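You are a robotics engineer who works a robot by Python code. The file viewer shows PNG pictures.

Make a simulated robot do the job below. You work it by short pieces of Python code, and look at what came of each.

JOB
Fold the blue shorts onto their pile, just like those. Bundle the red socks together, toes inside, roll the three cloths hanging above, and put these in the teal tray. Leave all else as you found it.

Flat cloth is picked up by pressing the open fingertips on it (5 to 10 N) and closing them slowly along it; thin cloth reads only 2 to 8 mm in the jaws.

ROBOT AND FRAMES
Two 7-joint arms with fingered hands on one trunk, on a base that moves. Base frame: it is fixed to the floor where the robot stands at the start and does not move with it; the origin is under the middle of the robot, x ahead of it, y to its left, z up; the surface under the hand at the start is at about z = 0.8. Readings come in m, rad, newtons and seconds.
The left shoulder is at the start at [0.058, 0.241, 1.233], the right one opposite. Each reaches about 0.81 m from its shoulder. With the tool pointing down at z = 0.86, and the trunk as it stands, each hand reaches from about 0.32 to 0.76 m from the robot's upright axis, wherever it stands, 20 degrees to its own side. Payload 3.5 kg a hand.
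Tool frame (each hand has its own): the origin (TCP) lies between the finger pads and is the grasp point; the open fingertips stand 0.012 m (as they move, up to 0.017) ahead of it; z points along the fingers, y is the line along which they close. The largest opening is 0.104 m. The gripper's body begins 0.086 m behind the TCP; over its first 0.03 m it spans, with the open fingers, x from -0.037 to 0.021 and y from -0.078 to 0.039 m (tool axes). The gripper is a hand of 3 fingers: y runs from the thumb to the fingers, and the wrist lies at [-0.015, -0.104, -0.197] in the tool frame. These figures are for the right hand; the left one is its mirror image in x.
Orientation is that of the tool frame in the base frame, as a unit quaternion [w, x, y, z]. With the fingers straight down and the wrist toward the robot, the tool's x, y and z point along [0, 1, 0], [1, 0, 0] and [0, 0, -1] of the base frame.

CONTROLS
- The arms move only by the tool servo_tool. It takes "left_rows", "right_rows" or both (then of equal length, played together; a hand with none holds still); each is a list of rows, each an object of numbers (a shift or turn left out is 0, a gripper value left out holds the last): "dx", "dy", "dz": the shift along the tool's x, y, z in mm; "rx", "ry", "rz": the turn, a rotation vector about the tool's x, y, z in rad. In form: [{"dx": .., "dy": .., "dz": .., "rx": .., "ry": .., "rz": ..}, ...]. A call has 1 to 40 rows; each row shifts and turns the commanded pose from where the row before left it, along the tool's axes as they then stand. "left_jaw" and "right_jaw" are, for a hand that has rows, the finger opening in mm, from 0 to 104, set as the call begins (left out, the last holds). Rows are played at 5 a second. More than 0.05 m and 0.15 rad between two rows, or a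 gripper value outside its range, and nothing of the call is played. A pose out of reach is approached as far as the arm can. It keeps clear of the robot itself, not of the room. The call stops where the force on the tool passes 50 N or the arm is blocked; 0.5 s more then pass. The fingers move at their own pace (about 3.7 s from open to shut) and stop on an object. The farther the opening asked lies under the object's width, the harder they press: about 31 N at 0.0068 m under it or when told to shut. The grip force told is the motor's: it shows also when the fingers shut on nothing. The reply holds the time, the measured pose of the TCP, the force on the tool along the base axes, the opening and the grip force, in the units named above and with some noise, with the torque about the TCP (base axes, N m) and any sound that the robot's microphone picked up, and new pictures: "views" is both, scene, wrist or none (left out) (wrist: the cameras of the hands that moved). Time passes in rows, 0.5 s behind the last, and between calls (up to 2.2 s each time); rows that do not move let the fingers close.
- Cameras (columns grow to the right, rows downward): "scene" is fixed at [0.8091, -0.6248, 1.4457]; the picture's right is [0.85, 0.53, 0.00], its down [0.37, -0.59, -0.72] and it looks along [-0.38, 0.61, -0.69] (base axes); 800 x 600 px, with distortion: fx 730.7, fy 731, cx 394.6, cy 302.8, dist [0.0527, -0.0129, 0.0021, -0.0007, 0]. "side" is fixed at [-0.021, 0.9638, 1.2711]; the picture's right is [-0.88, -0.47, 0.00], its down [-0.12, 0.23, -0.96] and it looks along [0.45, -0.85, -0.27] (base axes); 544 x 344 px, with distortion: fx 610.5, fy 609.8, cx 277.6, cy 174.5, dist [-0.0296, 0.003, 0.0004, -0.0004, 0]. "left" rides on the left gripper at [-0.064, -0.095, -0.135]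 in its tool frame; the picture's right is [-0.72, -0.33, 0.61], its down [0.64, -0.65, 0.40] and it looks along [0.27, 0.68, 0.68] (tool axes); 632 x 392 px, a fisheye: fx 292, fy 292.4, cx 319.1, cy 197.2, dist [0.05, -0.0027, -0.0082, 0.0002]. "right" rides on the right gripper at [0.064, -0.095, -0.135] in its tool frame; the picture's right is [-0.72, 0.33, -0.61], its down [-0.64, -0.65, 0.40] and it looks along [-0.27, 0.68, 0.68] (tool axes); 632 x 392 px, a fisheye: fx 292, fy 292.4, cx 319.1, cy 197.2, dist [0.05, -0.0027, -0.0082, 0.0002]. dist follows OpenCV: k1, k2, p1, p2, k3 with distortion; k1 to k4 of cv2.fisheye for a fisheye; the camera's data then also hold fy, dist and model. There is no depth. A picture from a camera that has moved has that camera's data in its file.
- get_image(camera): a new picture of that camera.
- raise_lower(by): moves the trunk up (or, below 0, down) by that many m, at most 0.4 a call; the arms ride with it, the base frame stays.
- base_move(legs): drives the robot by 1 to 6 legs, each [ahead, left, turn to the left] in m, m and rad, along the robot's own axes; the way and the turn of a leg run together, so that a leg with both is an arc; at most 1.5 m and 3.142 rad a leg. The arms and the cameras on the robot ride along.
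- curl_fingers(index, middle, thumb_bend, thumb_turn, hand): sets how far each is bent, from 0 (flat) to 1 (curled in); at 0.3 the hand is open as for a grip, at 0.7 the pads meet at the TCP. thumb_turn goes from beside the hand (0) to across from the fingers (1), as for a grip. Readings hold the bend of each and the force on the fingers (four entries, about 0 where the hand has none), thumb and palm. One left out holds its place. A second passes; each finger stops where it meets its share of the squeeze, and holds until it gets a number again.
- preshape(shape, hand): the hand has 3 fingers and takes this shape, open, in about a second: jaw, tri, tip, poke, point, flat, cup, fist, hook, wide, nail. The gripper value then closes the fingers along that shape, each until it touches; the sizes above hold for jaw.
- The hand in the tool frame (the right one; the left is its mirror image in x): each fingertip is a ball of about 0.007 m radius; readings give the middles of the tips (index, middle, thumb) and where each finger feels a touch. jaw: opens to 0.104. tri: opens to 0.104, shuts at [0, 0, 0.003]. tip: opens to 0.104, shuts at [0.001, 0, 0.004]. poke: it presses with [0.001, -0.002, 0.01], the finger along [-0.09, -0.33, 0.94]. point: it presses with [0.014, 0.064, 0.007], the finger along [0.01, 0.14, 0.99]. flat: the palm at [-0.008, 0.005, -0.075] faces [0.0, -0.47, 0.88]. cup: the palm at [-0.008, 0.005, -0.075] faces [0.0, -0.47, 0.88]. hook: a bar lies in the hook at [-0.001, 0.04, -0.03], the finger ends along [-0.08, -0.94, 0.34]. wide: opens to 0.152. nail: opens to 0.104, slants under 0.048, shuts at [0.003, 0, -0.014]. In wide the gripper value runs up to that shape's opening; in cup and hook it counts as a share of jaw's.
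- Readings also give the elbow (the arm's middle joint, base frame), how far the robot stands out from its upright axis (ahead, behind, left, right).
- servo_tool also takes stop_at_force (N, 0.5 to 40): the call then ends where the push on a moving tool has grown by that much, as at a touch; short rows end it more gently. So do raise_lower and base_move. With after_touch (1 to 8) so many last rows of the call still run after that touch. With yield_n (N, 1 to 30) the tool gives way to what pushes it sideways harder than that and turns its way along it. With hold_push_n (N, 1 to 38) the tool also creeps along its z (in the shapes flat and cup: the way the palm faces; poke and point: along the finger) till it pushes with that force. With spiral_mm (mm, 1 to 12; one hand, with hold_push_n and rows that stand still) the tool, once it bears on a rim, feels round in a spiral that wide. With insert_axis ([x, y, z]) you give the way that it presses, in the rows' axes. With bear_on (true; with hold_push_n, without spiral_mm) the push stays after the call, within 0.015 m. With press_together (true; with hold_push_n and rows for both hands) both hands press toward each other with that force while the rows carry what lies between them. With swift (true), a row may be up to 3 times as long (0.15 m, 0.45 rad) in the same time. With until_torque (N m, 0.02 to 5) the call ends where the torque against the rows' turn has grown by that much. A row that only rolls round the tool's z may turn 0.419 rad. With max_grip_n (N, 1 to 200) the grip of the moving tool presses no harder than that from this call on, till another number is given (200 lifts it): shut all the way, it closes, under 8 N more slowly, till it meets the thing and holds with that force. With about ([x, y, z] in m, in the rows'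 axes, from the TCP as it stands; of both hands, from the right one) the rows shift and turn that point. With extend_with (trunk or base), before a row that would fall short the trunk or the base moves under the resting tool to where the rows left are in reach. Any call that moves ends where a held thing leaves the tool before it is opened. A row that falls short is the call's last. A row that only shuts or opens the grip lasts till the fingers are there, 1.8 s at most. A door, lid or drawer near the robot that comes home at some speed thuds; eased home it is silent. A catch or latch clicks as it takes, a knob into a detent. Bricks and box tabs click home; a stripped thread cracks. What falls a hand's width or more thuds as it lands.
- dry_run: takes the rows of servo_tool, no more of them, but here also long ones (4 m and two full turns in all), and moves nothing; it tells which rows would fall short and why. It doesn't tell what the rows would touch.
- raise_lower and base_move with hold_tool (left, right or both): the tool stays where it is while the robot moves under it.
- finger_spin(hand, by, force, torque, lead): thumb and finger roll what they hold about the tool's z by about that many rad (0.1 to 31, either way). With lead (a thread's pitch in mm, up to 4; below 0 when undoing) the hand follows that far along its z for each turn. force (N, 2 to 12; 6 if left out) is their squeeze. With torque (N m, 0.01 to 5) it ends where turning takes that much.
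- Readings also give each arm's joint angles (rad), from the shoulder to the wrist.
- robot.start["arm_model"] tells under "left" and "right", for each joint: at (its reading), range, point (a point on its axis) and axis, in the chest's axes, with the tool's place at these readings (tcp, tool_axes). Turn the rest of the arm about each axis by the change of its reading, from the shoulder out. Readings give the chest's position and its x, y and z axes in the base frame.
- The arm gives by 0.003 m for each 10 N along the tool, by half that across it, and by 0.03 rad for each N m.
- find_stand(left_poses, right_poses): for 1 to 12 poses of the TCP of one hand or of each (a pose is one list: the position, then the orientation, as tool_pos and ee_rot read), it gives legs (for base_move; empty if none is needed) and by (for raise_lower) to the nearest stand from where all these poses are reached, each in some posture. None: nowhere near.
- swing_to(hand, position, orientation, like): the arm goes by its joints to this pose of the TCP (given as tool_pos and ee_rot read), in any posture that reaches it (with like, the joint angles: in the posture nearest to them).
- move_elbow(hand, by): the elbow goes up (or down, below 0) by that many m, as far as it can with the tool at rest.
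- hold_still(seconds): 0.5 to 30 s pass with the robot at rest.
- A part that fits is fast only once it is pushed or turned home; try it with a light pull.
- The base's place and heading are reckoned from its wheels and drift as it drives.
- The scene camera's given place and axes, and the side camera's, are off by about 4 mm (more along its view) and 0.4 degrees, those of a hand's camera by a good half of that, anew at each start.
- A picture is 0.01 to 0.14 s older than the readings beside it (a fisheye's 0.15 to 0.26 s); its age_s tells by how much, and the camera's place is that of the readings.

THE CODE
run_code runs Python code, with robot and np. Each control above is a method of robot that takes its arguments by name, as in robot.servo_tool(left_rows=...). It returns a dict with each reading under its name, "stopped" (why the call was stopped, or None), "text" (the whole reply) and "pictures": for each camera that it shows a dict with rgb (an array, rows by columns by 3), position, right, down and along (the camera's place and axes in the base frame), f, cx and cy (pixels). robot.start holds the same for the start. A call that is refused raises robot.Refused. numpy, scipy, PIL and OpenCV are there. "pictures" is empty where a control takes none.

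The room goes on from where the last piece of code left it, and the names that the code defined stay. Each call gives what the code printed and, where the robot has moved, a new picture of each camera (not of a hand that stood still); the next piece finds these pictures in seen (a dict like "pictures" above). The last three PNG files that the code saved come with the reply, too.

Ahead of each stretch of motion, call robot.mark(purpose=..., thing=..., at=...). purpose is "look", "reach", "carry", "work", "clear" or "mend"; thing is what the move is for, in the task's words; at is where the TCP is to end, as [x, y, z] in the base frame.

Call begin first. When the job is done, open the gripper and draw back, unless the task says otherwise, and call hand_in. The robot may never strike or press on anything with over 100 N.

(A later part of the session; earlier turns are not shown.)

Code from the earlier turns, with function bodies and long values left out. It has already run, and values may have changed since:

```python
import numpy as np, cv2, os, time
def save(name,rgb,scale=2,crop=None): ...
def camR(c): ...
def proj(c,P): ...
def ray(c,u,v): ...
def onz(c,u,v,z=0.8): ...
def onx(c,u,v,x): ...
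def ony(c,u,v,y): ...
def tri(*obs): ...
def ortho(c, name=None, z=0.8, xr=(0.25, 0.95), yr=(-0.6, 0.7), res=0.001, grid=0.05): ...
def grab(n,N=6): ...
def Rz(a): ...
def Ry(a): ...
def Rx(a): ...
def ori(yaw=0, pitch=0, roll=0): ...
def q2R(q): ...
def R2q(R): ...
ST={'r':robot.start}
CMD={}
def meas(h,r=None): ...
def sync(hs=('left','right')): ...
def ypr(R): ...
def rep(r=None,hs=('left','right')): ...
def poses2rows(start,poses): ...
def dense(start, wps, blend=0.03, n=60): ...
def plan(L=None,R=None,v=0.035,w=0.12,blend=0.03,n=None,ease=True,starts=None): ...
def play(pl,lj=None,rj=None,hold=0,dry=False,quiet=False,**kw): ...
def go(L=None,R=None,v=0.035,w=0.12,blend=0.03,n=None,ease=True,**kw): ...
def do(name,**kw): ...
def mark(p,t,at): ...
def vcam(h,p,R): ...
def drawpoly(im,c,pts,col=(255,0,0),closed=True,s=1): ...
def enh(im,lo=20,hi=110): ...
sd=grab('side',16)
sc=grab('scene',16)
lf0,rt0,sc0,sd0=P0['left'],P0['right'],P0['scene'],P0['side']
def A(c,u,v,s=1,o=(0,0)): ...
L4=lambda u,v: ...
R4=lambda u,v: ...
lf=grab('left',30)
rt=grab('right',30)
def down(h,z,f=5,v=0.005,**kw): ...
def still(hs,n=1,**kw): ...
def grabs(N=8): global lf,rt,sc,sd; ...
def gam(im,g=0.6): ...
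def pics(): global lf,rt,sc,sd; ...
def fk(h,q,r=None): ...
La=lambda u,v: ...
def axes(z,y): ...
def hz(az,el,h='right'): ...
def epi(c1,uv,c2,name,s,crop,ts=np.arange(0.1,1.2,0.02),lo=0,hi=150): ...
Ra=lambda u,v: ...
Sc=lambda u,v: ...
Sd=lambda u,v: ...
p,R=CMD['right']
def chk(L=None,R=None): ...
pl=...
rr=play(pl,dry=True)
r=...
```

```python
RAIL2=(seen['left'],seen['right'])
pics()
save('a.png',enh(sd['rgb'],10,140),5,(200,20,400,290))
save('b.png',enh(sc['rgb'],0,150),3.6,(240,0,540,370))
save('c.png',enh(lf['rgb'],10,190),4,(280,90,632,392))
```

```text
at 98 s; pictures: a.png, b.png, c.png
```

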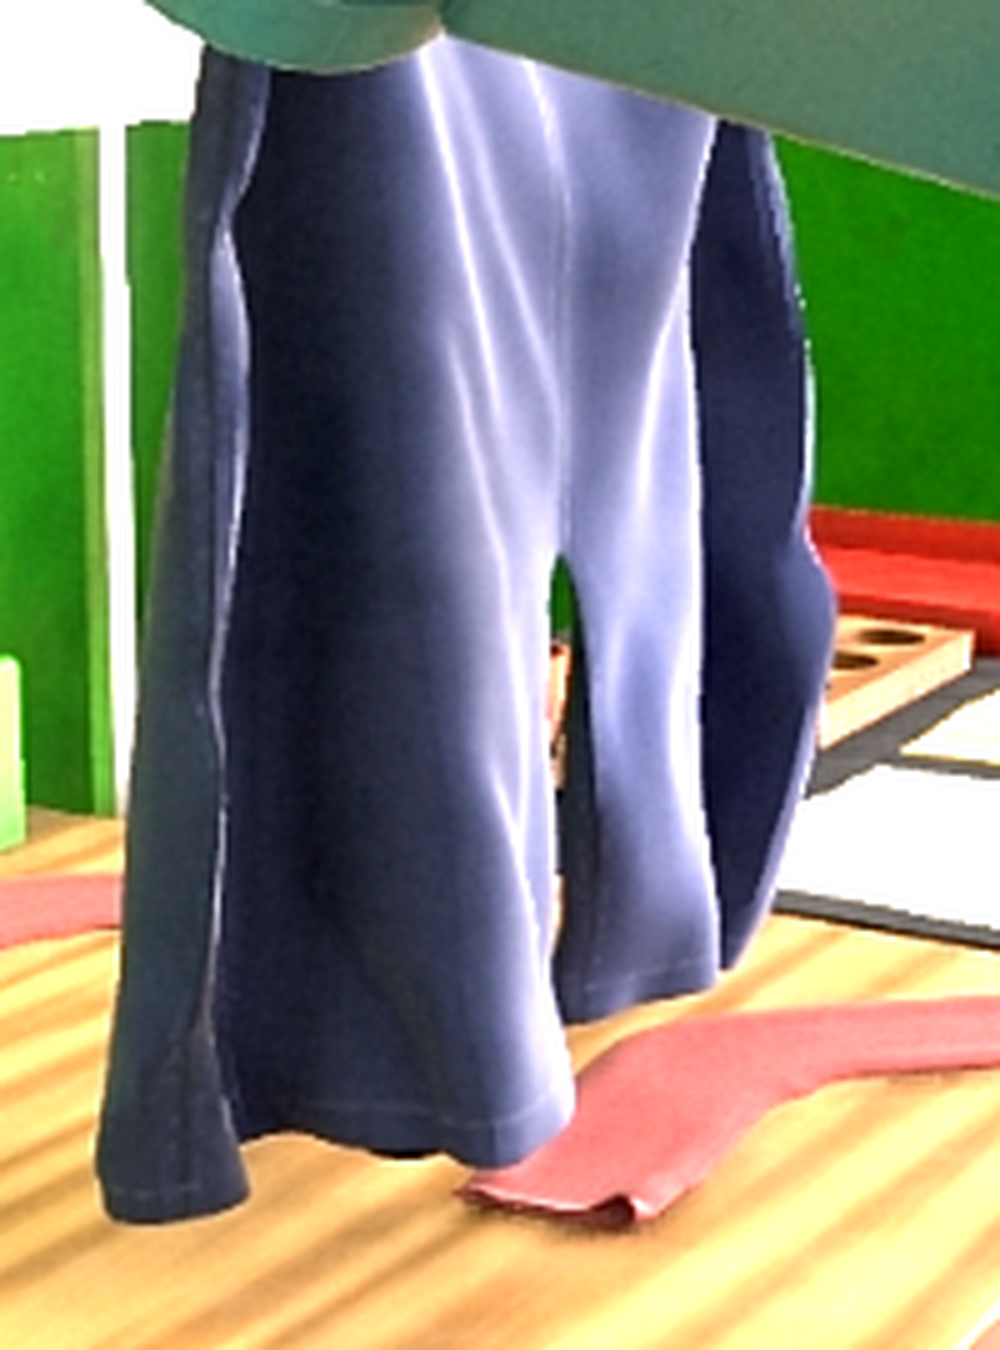

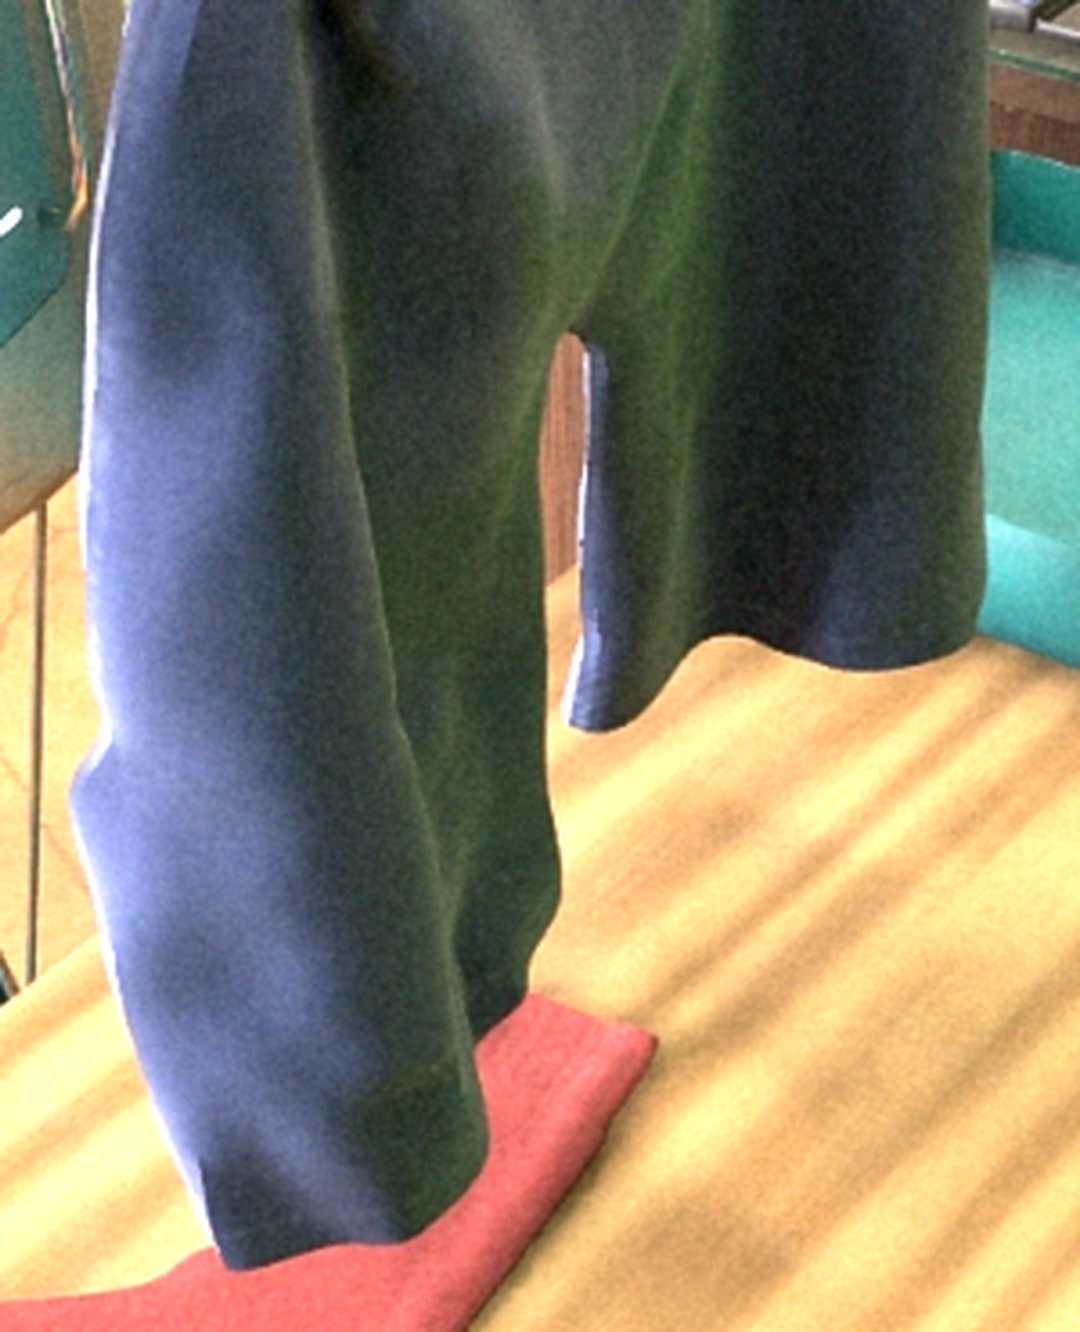

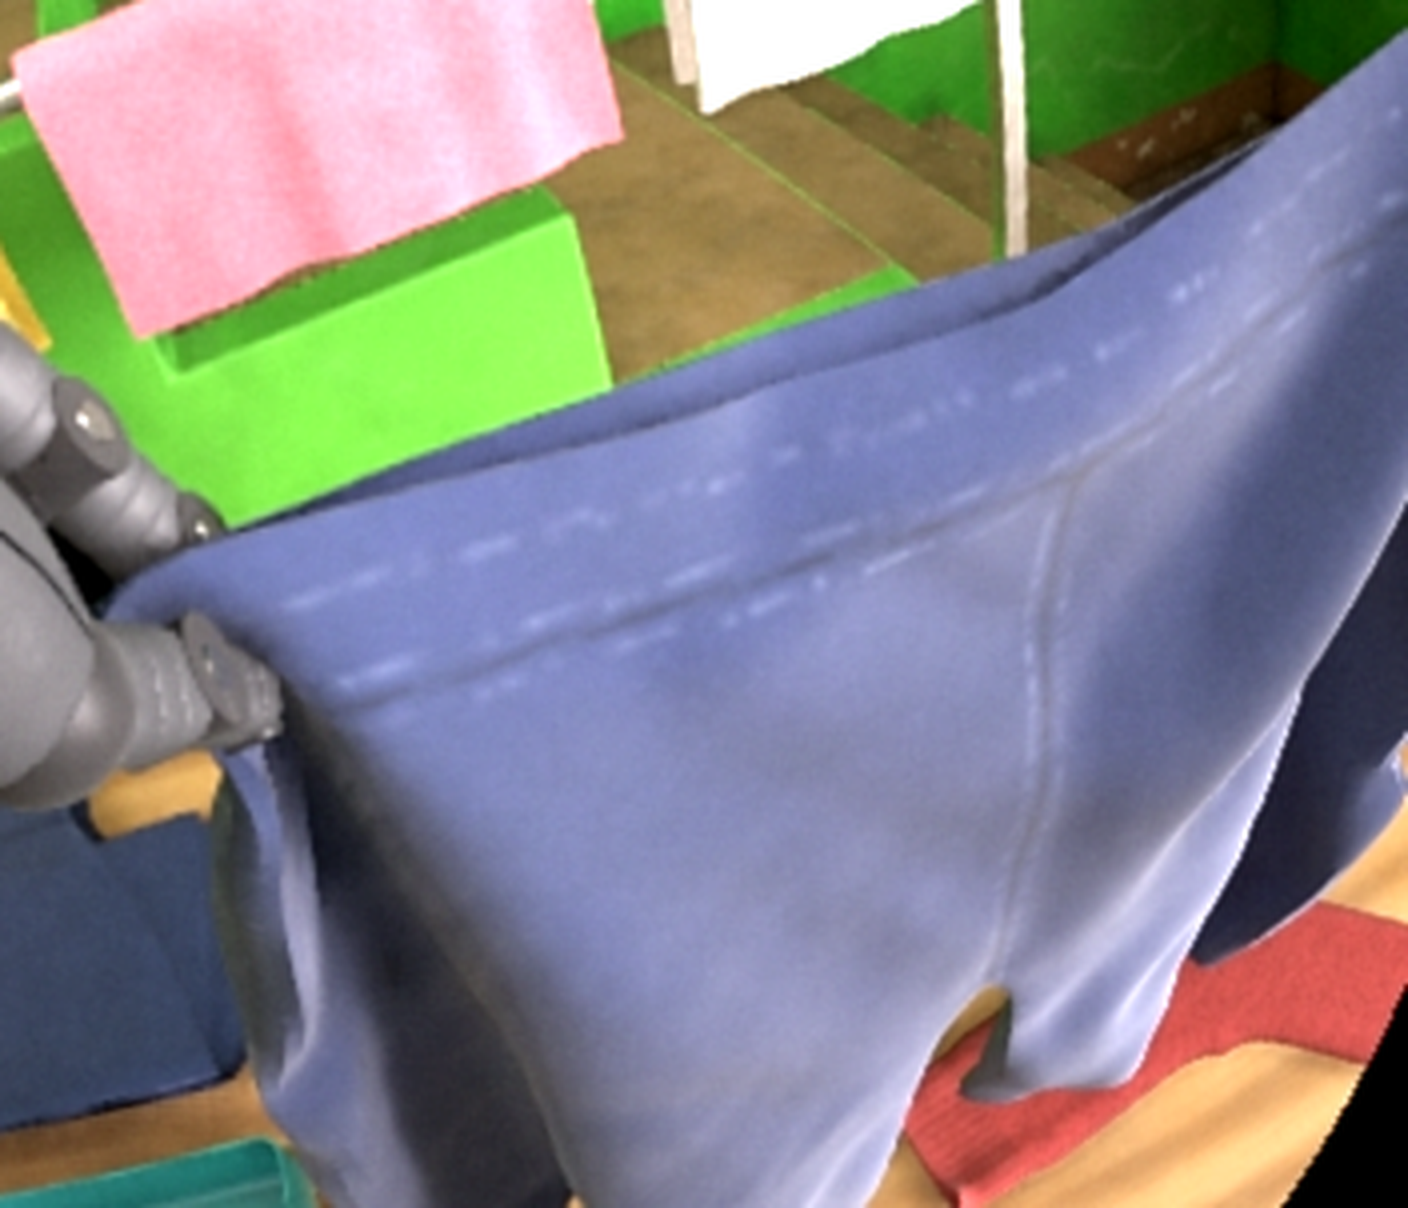

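```python
Sd=lambda u,v:A(sd,u,v,5,(200,20));Sc=lambda u,v:A(sc,u,v,3.6,(240,0));La=lambda u,v:A(lf,u,v,4,(280,90))
print('crotch',tri(Sd(560,553),Sc(570,332),La(995,988)))
print('right outer hem',tri(Sd(727,970),Sc(228,1270),La(1200,965)))
print('left inner hem',tri(Sd(545,1140),Sc(570,722)))
print('left outer',tri(Sd(105,1205),Sc(960,650)))
print('right inner',tri(Sd(562,1022),La(965,1092)))
for x0 in (0.34,0.36):
    pl=plan(L=[((x0,0.165,1.33),ori(0,10,-25)),((x0,0.165,1.27),ori(0,10,-25)),((0.56,0.165,1.06),ori(0,0,-15))],R=[((x0,-0.165,1.33),ori(0,10,25)),((x0,-0.165,1.27),ori(0,10,25)),((0.56,-0.165,1.06),ori(0,0,15))],v=0.03)
    play(pl,dry=True)
```

```text
crotch (array([ 0.4223, -0.0019,  1.06  ]), [0.0007, 0.0008, 0.0004])
right outer hem (array([ 0.4294, -0.1975,  0.8344]), [0.009, 0.0107, 0.0131])
left inner hem (array([0.3913, 0.0587, 0.866 ]), [0.0046, 0.0046])
left outer (array([0.4935, 0.1805, 0.866 ]), [0.0055, 0.0055])
right inner (array([ 0.4342, -0.0309,  0.8735]), [0.0026, 0.0026])
dry 17 every row is in reach
left fingertips at the last pose, as now bent (base frame): [[0.563, 0.157, 1.058], [0.561, 0.174, 1.053], [0.552, 0.164, 1.057]]
right fingertips at the last pose, as now bent (base frame): [[0.561, -0.159, 1.055], [0.56, -0.176, 1.052], [0.553, -0.167, 1.054]]
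dry 15 every row is in reach
left fingertips at the last pose, as now bent (base frame): [[0.563, 0.157, 1.057], [0.561, 0.175, 1.053], [0.552, 0.164, 1.057]]
right fingertips at the last pose, as now bent (base frame): [[0.561, -0.159, 1.055], [0.56, -0.176, 1.052], [0.553, -0.167, 1.054]]
at 101 s; pictures: scene, side
```

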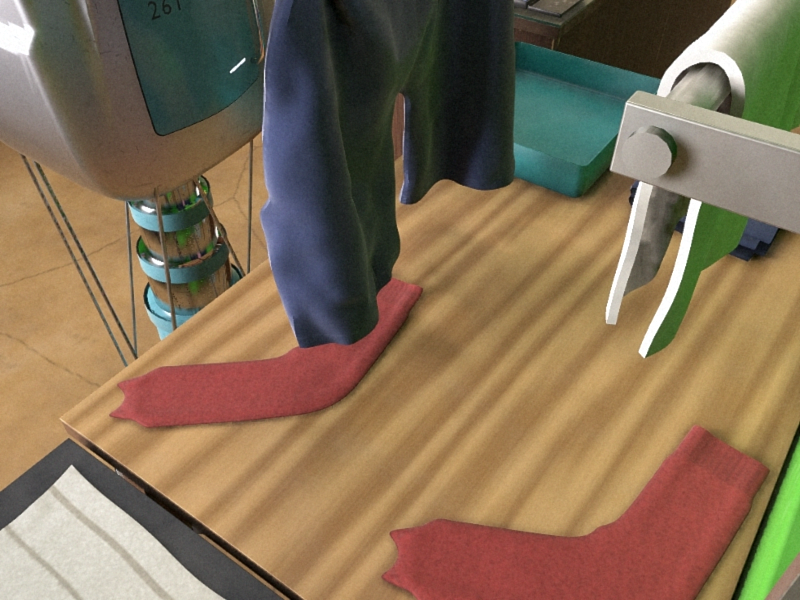

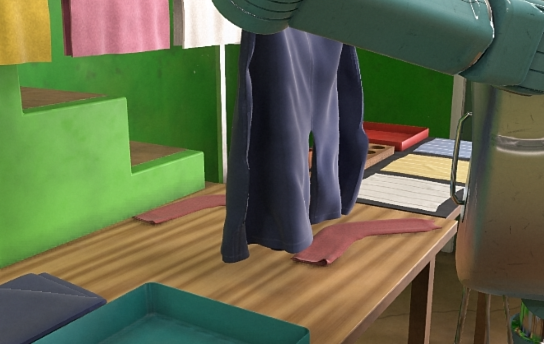

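```python
def both(pts,yc=-0.008,half=0.166,yaw=0):
    Lw=[((x,yc+half,z),ori(-yaw,pt,-ro)) for x,z,pt,ro in pts]
    Rw=[((x,yc-half,z),ori(yaw,pt,ro)) for x,z,pt,ro in pts]
    return dict(L=Lw,R=Rw)
mark('work','blue shorts',(0.56,0.158,1.07))
pl=plan(**both([(0.33,1.325,10,28)]),v=0.03,ease=False)
p2=plan(**both([(0.335,1.285,10,28),(0.39,1.25,8,26),(0.45,1.195,5,22),(0.56,1.075,0,15)]),v=0.03,blend=0.02,starts={h:pl[h][-1] for h in pl})
for h in pl: pl[h]+=p2[h]
rr=play(pl,dry=True)
if 'every row' in rr['text']:
    r=play(pl)
```

```text
dry 17 every row is in reach
left fingertips at the last pose, as now bent (base frame): [[0.563, 0.15, 1.073], [0.561, 0.168, 1.068], [0.552, 0.157, 1.072]]
right fingertips at the last pose, as now bent (base frame): [[0.561, -0.168, 1.07], [0.56, -0.185, 1.067], [0.553, -0.176, 1.069]]
t 104.7 stopped: None
  left [0.5602 0.158  1.0753] ypr [  0.5   0.2 -15.2] err [0.2 0.  0.3] F [0.6, -0.5, -0.2] gap 0.0 grip 31.0 ff [0.0, 0.0, 0.1, 0.0, 0.0, 0.0] q [ 1.44  0.78 -1.17  1.84  1.04 -1.29  1.1 ]
  right [ 0.5601 -0.1748  1.0722] ypr [-0.2 -0.1 15.2] err [ 0.1 -0.8 -2.8] F [0.3, 0.1, -0.7] gap 0.0 grip 31.3 ff [0.0, 0.0, 0.0, 0.0, 0.0, 0.1] q [ 1.38  0.81 -1.08  1.83  1.04 -1.31  1.03]
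   ["left joints allow a turn about the tool's z of: [2.269, -2.269]", "right joints allow a turn about the tool's z of: [2.269, -2.094]"]
at 105 s; pictures: scene, right, left, side
```

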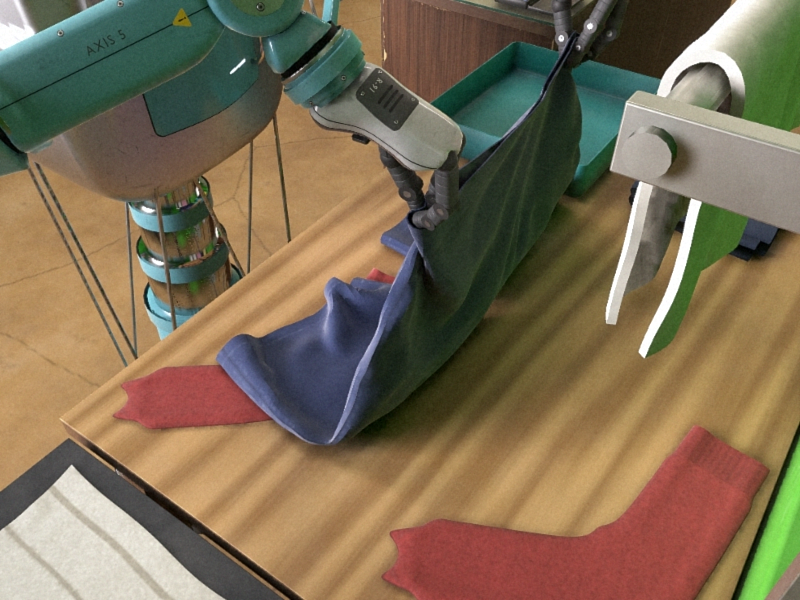

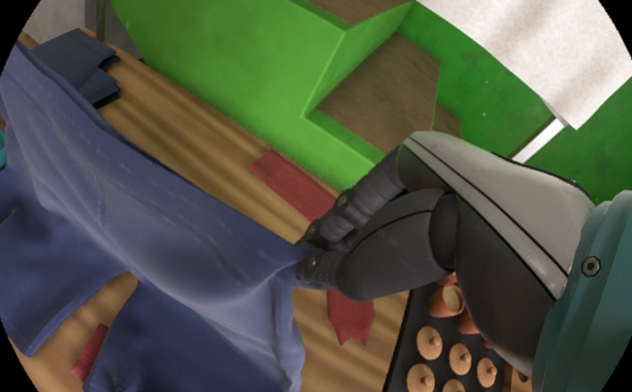

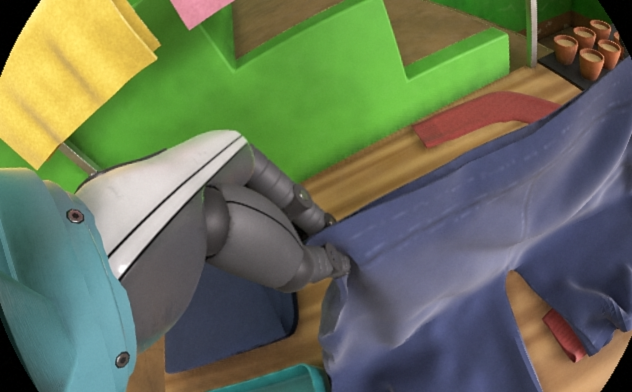

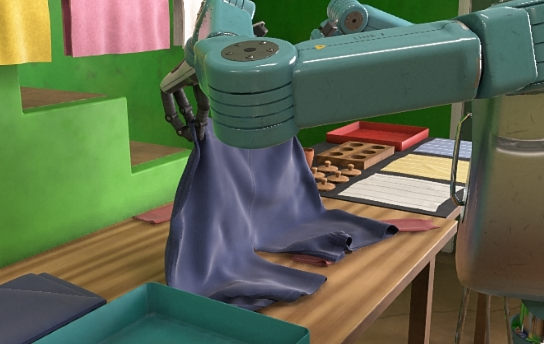

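```python
pics()
ortho(sc,'o1.png',z=0.805,xr=(0.22,0.7),yr=(-0.42,0.35),res=0.0006)
ortho(sd,'o2.png',z=0.805,xr=(0.22,0.7),yr=(-0.42,0.35),res=0.0006)
save('a.png',enh(sd['rgb'],10,160),5,(150,130,450,330))
```

```text
at 106 s; pictures: o1.png, o2.png, a.png
```

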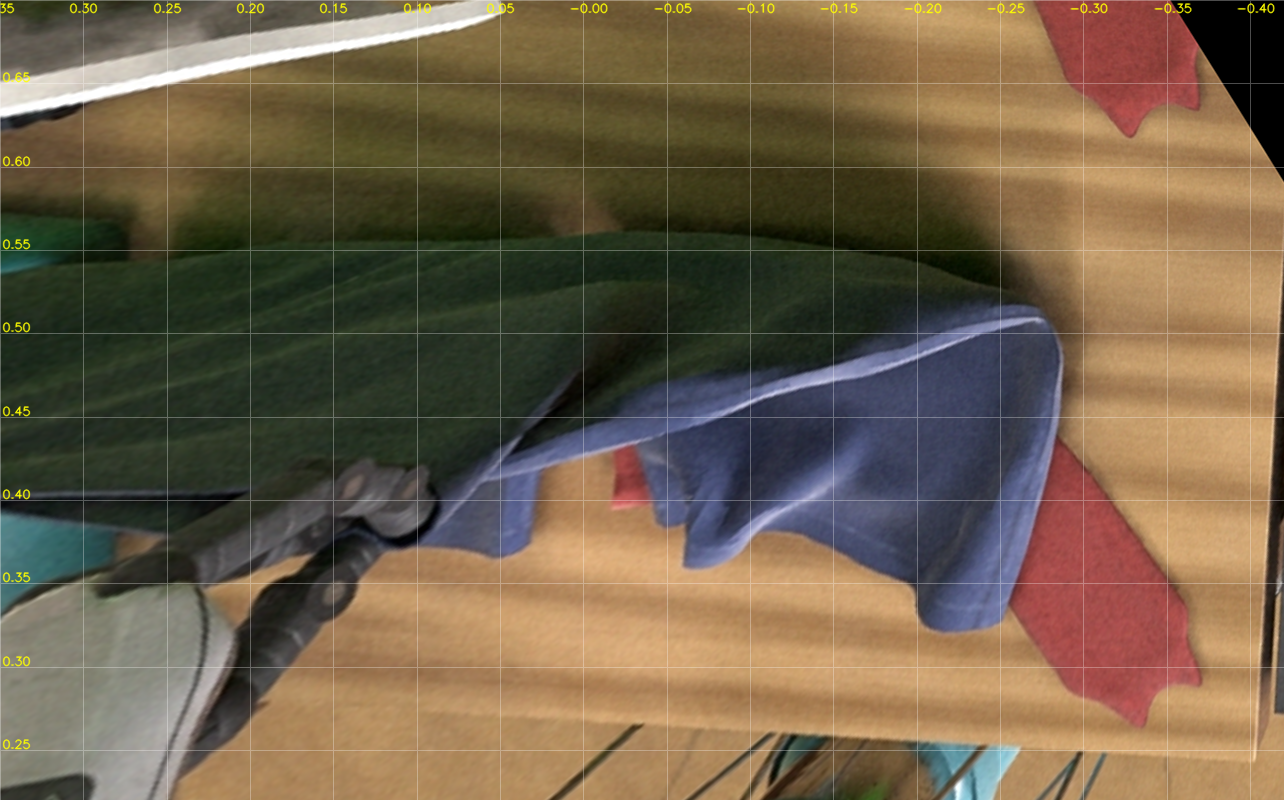

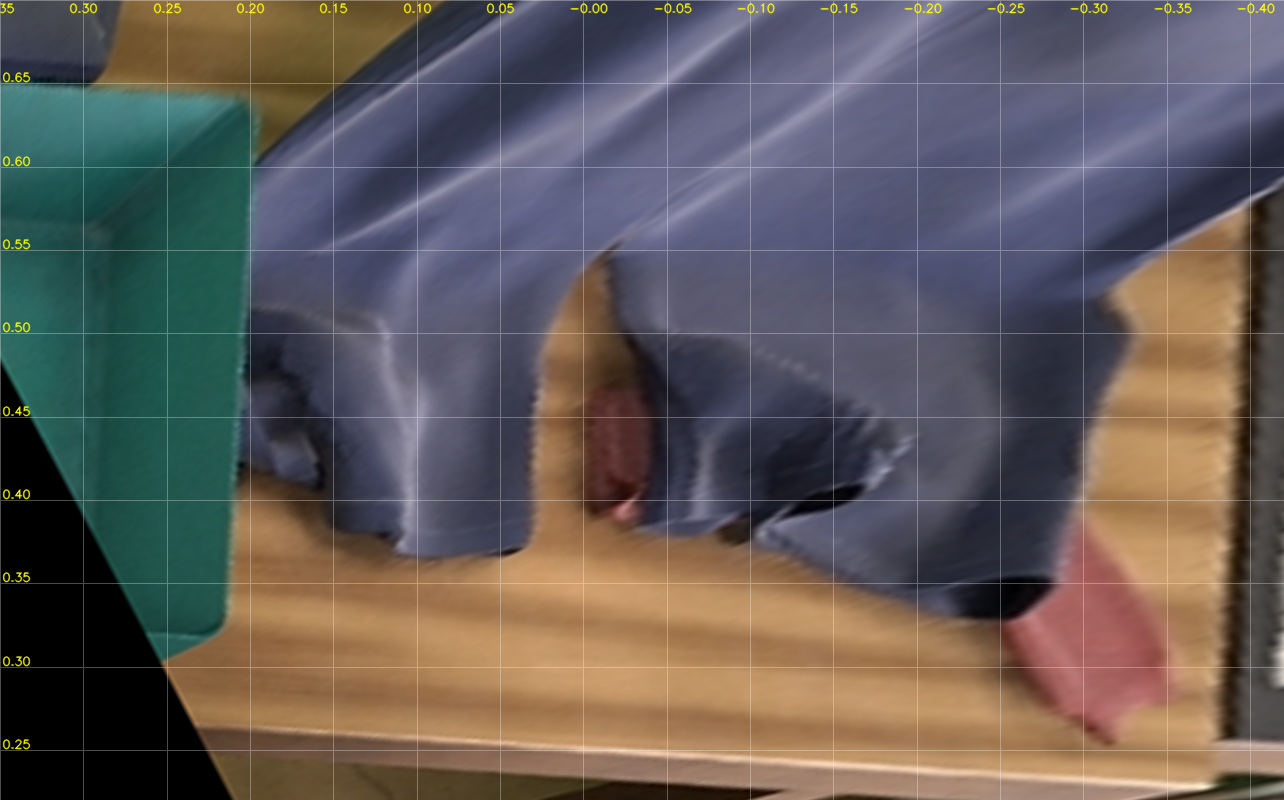

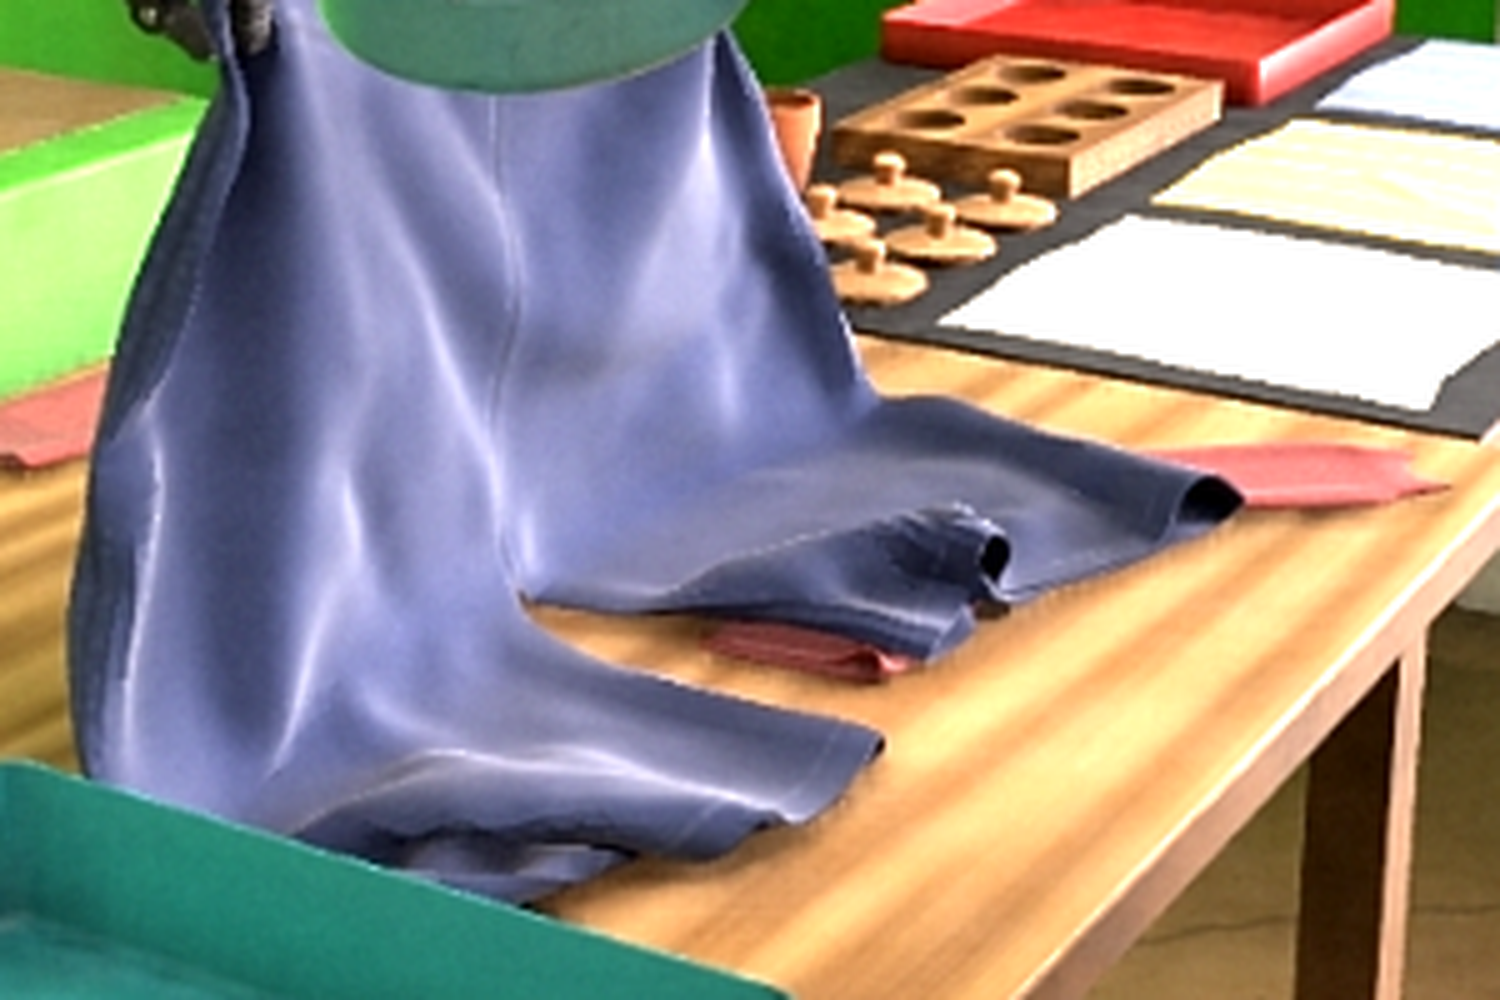

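```python
for x in (0.25,0.27,0.29): print('leg',onx(sd,432,262,x).round(3),onx(sd,410,275,x).round(3),onx(sd,428,340,x).round(3))
mark('work','blue shorts',(0.81,0.158,0.83))
r=do('base_move',legs=[[0.09,0,0]],hold_tool='both');rep(r);print(r['robot x, y, heading'],r['chest position'],r['stands out']);sync()
pl=plan(**both([(0.66,0.97,5,12),(0.75,0.875,15,8),(0.805,0.835,22,5)]),v=0.025)
play(pl,dry=True)
```

```text
leg [ 0.25  -0.252  0.747] [ 0.25  -0.078  0.788] [ 0.25  -0.271  0.55 ]
leg [ 0.27  -0.342  0.708] [ 0.27  -0.154  0.753] [ 0.27  -0.363  0.497]
leg [ 0.29  -0.432  0.67 ] [ 0.29  -0.231  0.717] [ 0.29  -0.454  0.443]
t 108.5 stopped: None
  left [0.5596 0.1579 1.0749] ypr [  0.4   0.1 -14.9] err [-0.4 -0.1 -0.1] F [0.4, -0.4, -0.2] gap 0.0 grip 31.1 ff [0.0, 0.1, 0.0, 0.1, 0.0, 0.0] q [ 1.42  0.94 -1.17  2.22  1.02 -1.39  1.33]
  right [ 0.5592 -0.1749  1.0724] ypr [-0.3 -0.4 15. ] err [-0.8 -0.9 -2.6] F [0.3, 0.2, -0.8] gap 0.0 grip 31.4 ff [0.0, 0.1, 0.0, 0.0, 0.0, 0.0] q [ 1.32  0.98 -1.06  2.22  1.04 -1.39  1.25]
[0.0907, 0.0006, -0.001] [0.1268, 0.0007, 1.2359] [0.51, 0.24, 0.54, 0.55]
dry 15 every row is in reach
left fingertips at the last pose, as now bent (base frame): [[0.81, 0.151, 0.833], [0.809, 0.169, 0.831], [0.799, 0.158, 0.829]]
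right fingertips at the last pose, as now bent (base frame): [[0.808, -0.168, 0.832], [0.807, -0.186, 0.83], [0.801, -0.175, 0.83]]
at 109 s; pictures: scene, side
```

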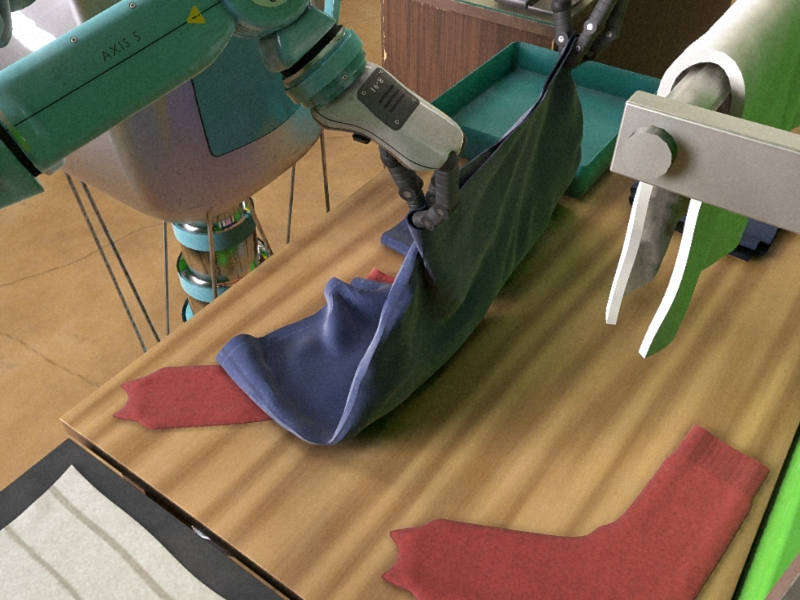

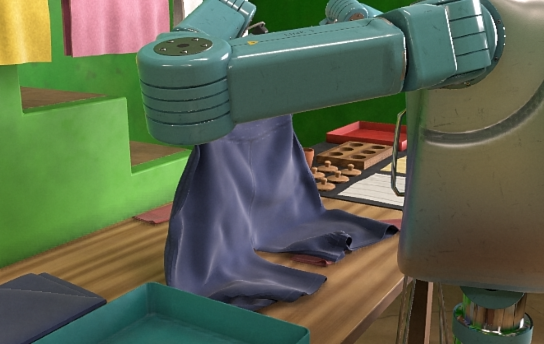

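```python
pl=plan(**both([(0.66,0.995,5,12),(0.75,0.905,14,8),(0.803,0.835,20,5)]),v=0.025)
rr=play(pl,dry=True)
if 'every row' in rr['text']:
    r=play(pl)
    pics()
    ortho(sc,'o1.png',z=0.805,xr=(0.25,0.92),yr=(-0.42,0.35),res=0.0006)
```

```text
dry 15 every row is in reach
left fingertips at the last pose, as now bent (base frame): [[0.808, 0.151, 0.833], [0.807, 0.169, 0.831], [0.797, 0.158, 0.83]]
right fingertips at the last pose, as now bent (base frame): [[0.806, -0.167, 0.832], [0.805, -0.185, 0.83], [0.799, -0.175, 0.83]]
t 112.7 stopped: None
  left [0.8032 0.1577 0.8355] ypr [-0.3 20.1 -4.7] err [ 0.2 -0.3  0.5] F [0.3, -0.2, 0.4] gap 0.0 grip 31.7 ff [0.0, 0.1, 0.0, 0.0, 0.1, 0.0] q [ 1.1   0.29 -1.31  0.84  0.18 -0.52  1.24]
  right [ 0.8033 -0.1739  0.8344] ypr [-0.1 20.   4.9] err [ 0.3  0.1 -0.6] F [-1.6, 0.1, 0.6] gap 0.0 grip 30.5 ff [0.0, 0.1, 0.0, 0.1, 0.0, 0.1] q [ 1.06  0.31 -1.21  0.84  0.18 -0.5   1.15]
   ["left joints allow a turn about the tool's z of: [0.349, -0.873]", "right joints allow a turn about the tool's z of: [0.873, -0.349]"]
at 113 s; pictures: scene, right, left, side, o1.png
```

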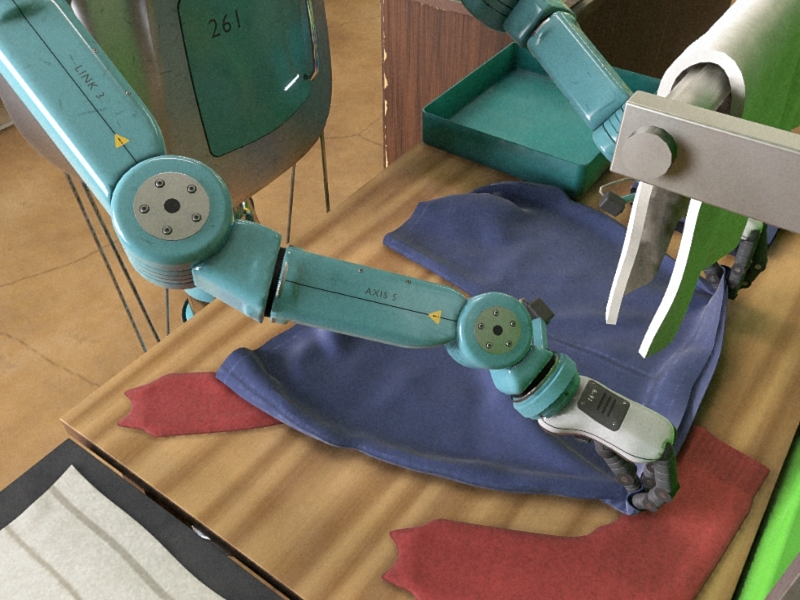

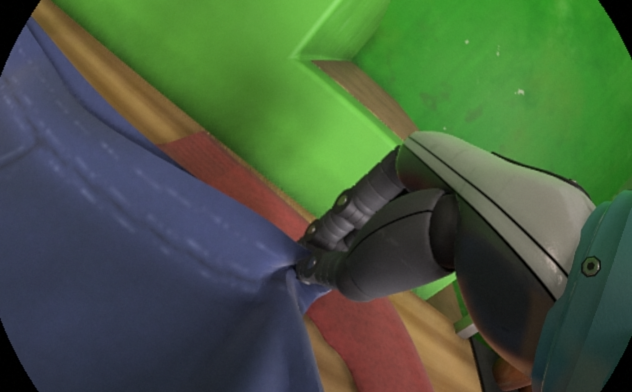

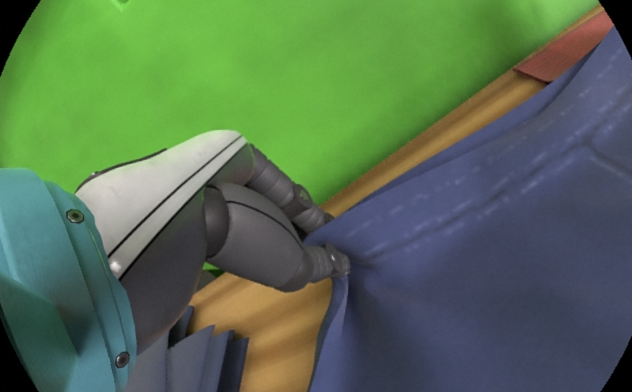

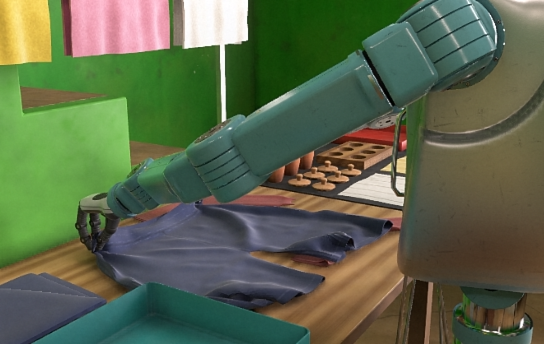

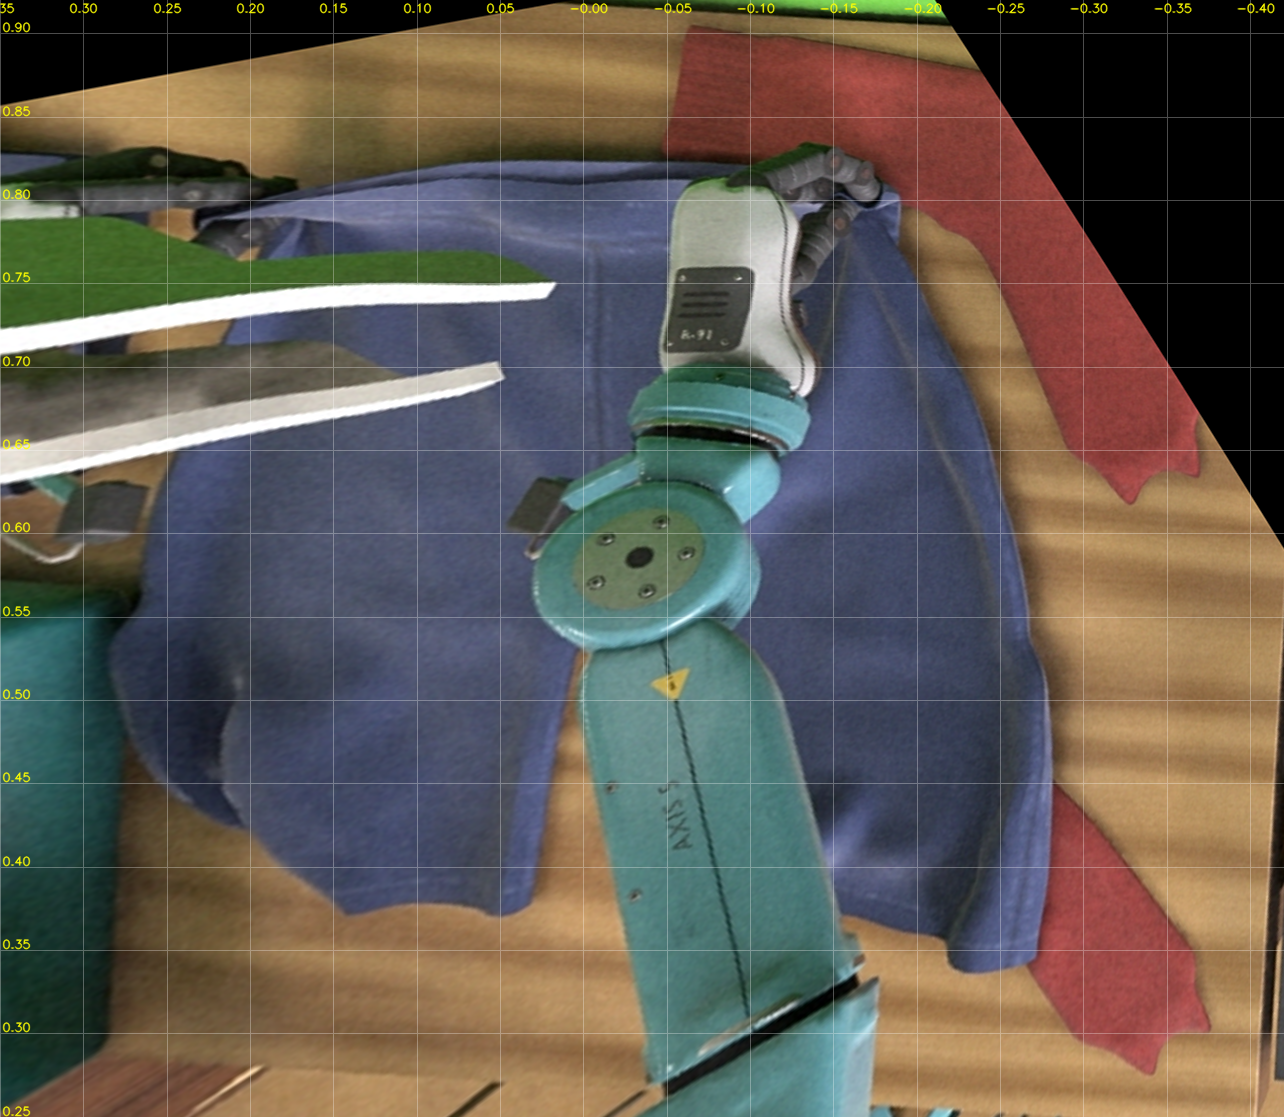

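```python
print(ST['r']['left_elbow'],ST['r']['right_elbow'])
mark('reach','blue shorts, right hem',(0.37,-0.255,0.90))
p,R=CMD['right']
pl=plan(R=[(p+np.array([0.008,0,-0.003]),R)],n=5,ease=False)
pl['right']+=plan(R=[(p+np.array([0.018,0,0.06]),R),((0.70,-0.20,0.96),ori(10,10)),((0.40,-0.26,0.93),ori(70,0))],starts={'right':pl['right'][-1]},v=0.03)['right']
rr=play(pl,dry=True)
if 'every row' in rr['text']:
    r=play(pl,rj=45);print(r['right_elbow'])
    pics()
    ortho(sc,'o1.png',z=0.805,xr=(0.25,0.92),yr=(-0.42,0.35),res=0.0006)
```

```text
[0.401, 0.301, 1.079] [0.394, -0.307, 1.072]
dry 23 every row is in reach
right fingertips at the last pose, as now bent (base frame): [[0.395, -0.257, 0.926], [0.412, -0.264, 0.927], [0.4, -0.267, 0.927]]
t 118.0 stopped: None
  right [ 0.4001 -0.2601  0.9301] ypr [69.9  0.3  0.1] err [ 0.1 -0.1  0.1] F [0.5, -0.1, 0.1] gap 0.0455 grip 0.0 ff [0.1, 0.0, 0.0, 0.1, 0.0, 0.0] q [ 1.12  1.54 -1.44  2.33  1.62 -0.69 -0.6 ]
   ["right joints allow a turn about the tool's z of: [0.524, -3.491]"]
[0.18, -0.541, 1.217]
at 118 s; pictures: scene, right, side, o1.png
```

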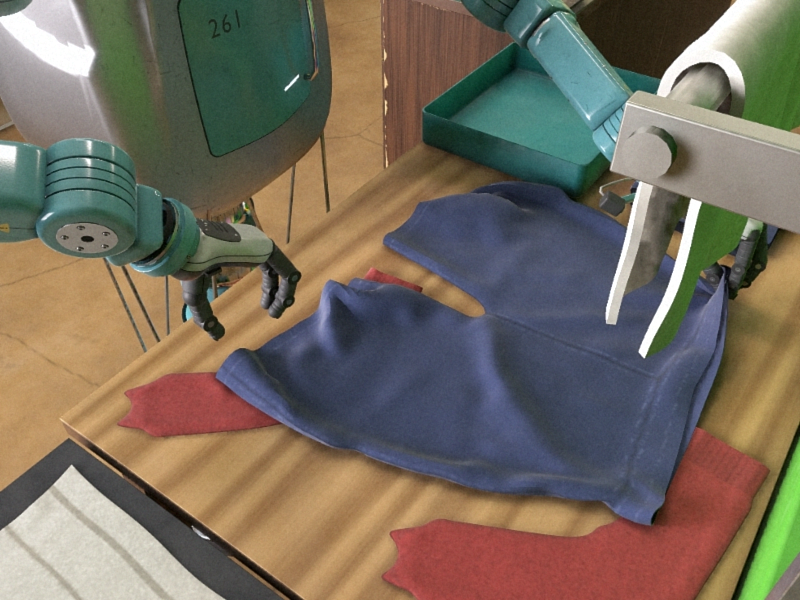

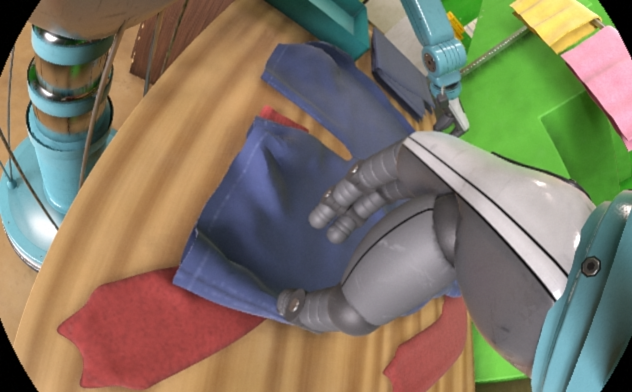

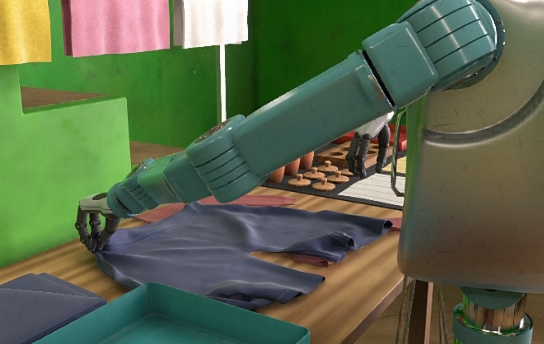

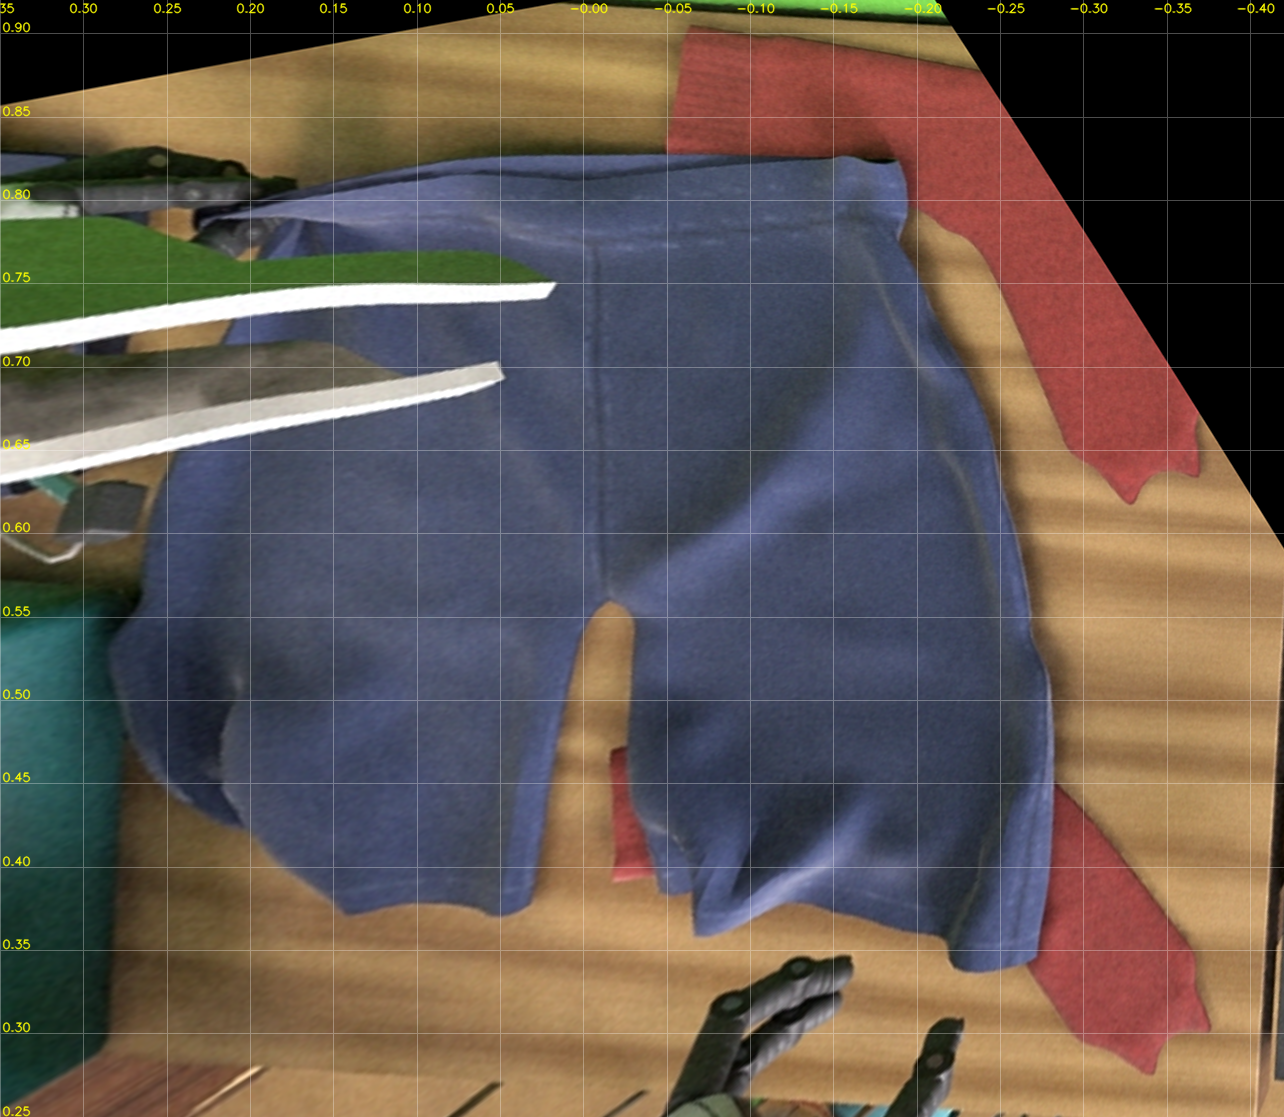

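```python
rt=grab('right',6);sc=grab('scene',6)
save('a.png',enh(rt['rgb'],10,170),9,(240,20,390,140))
save('b.png',enh(rt['rgb'],10,170),7,(150,100,330,330))
save('c.png',enh(sc['rgb'],10,150),6,(370,160,610,290))
print(tri((rt,173,284),(sc,215,376)),tri((rt,195,229),(sc,245,348)))
```

```text
(array([ 0.3464, -0.2716,  0.8069]), [0.0001, 0.0001]) (array([ 0.351 , -0.2213,  0.813 ]), [0.0026, 0.0026])
at 118 s; pictures: a.png, b.png, c.png
```

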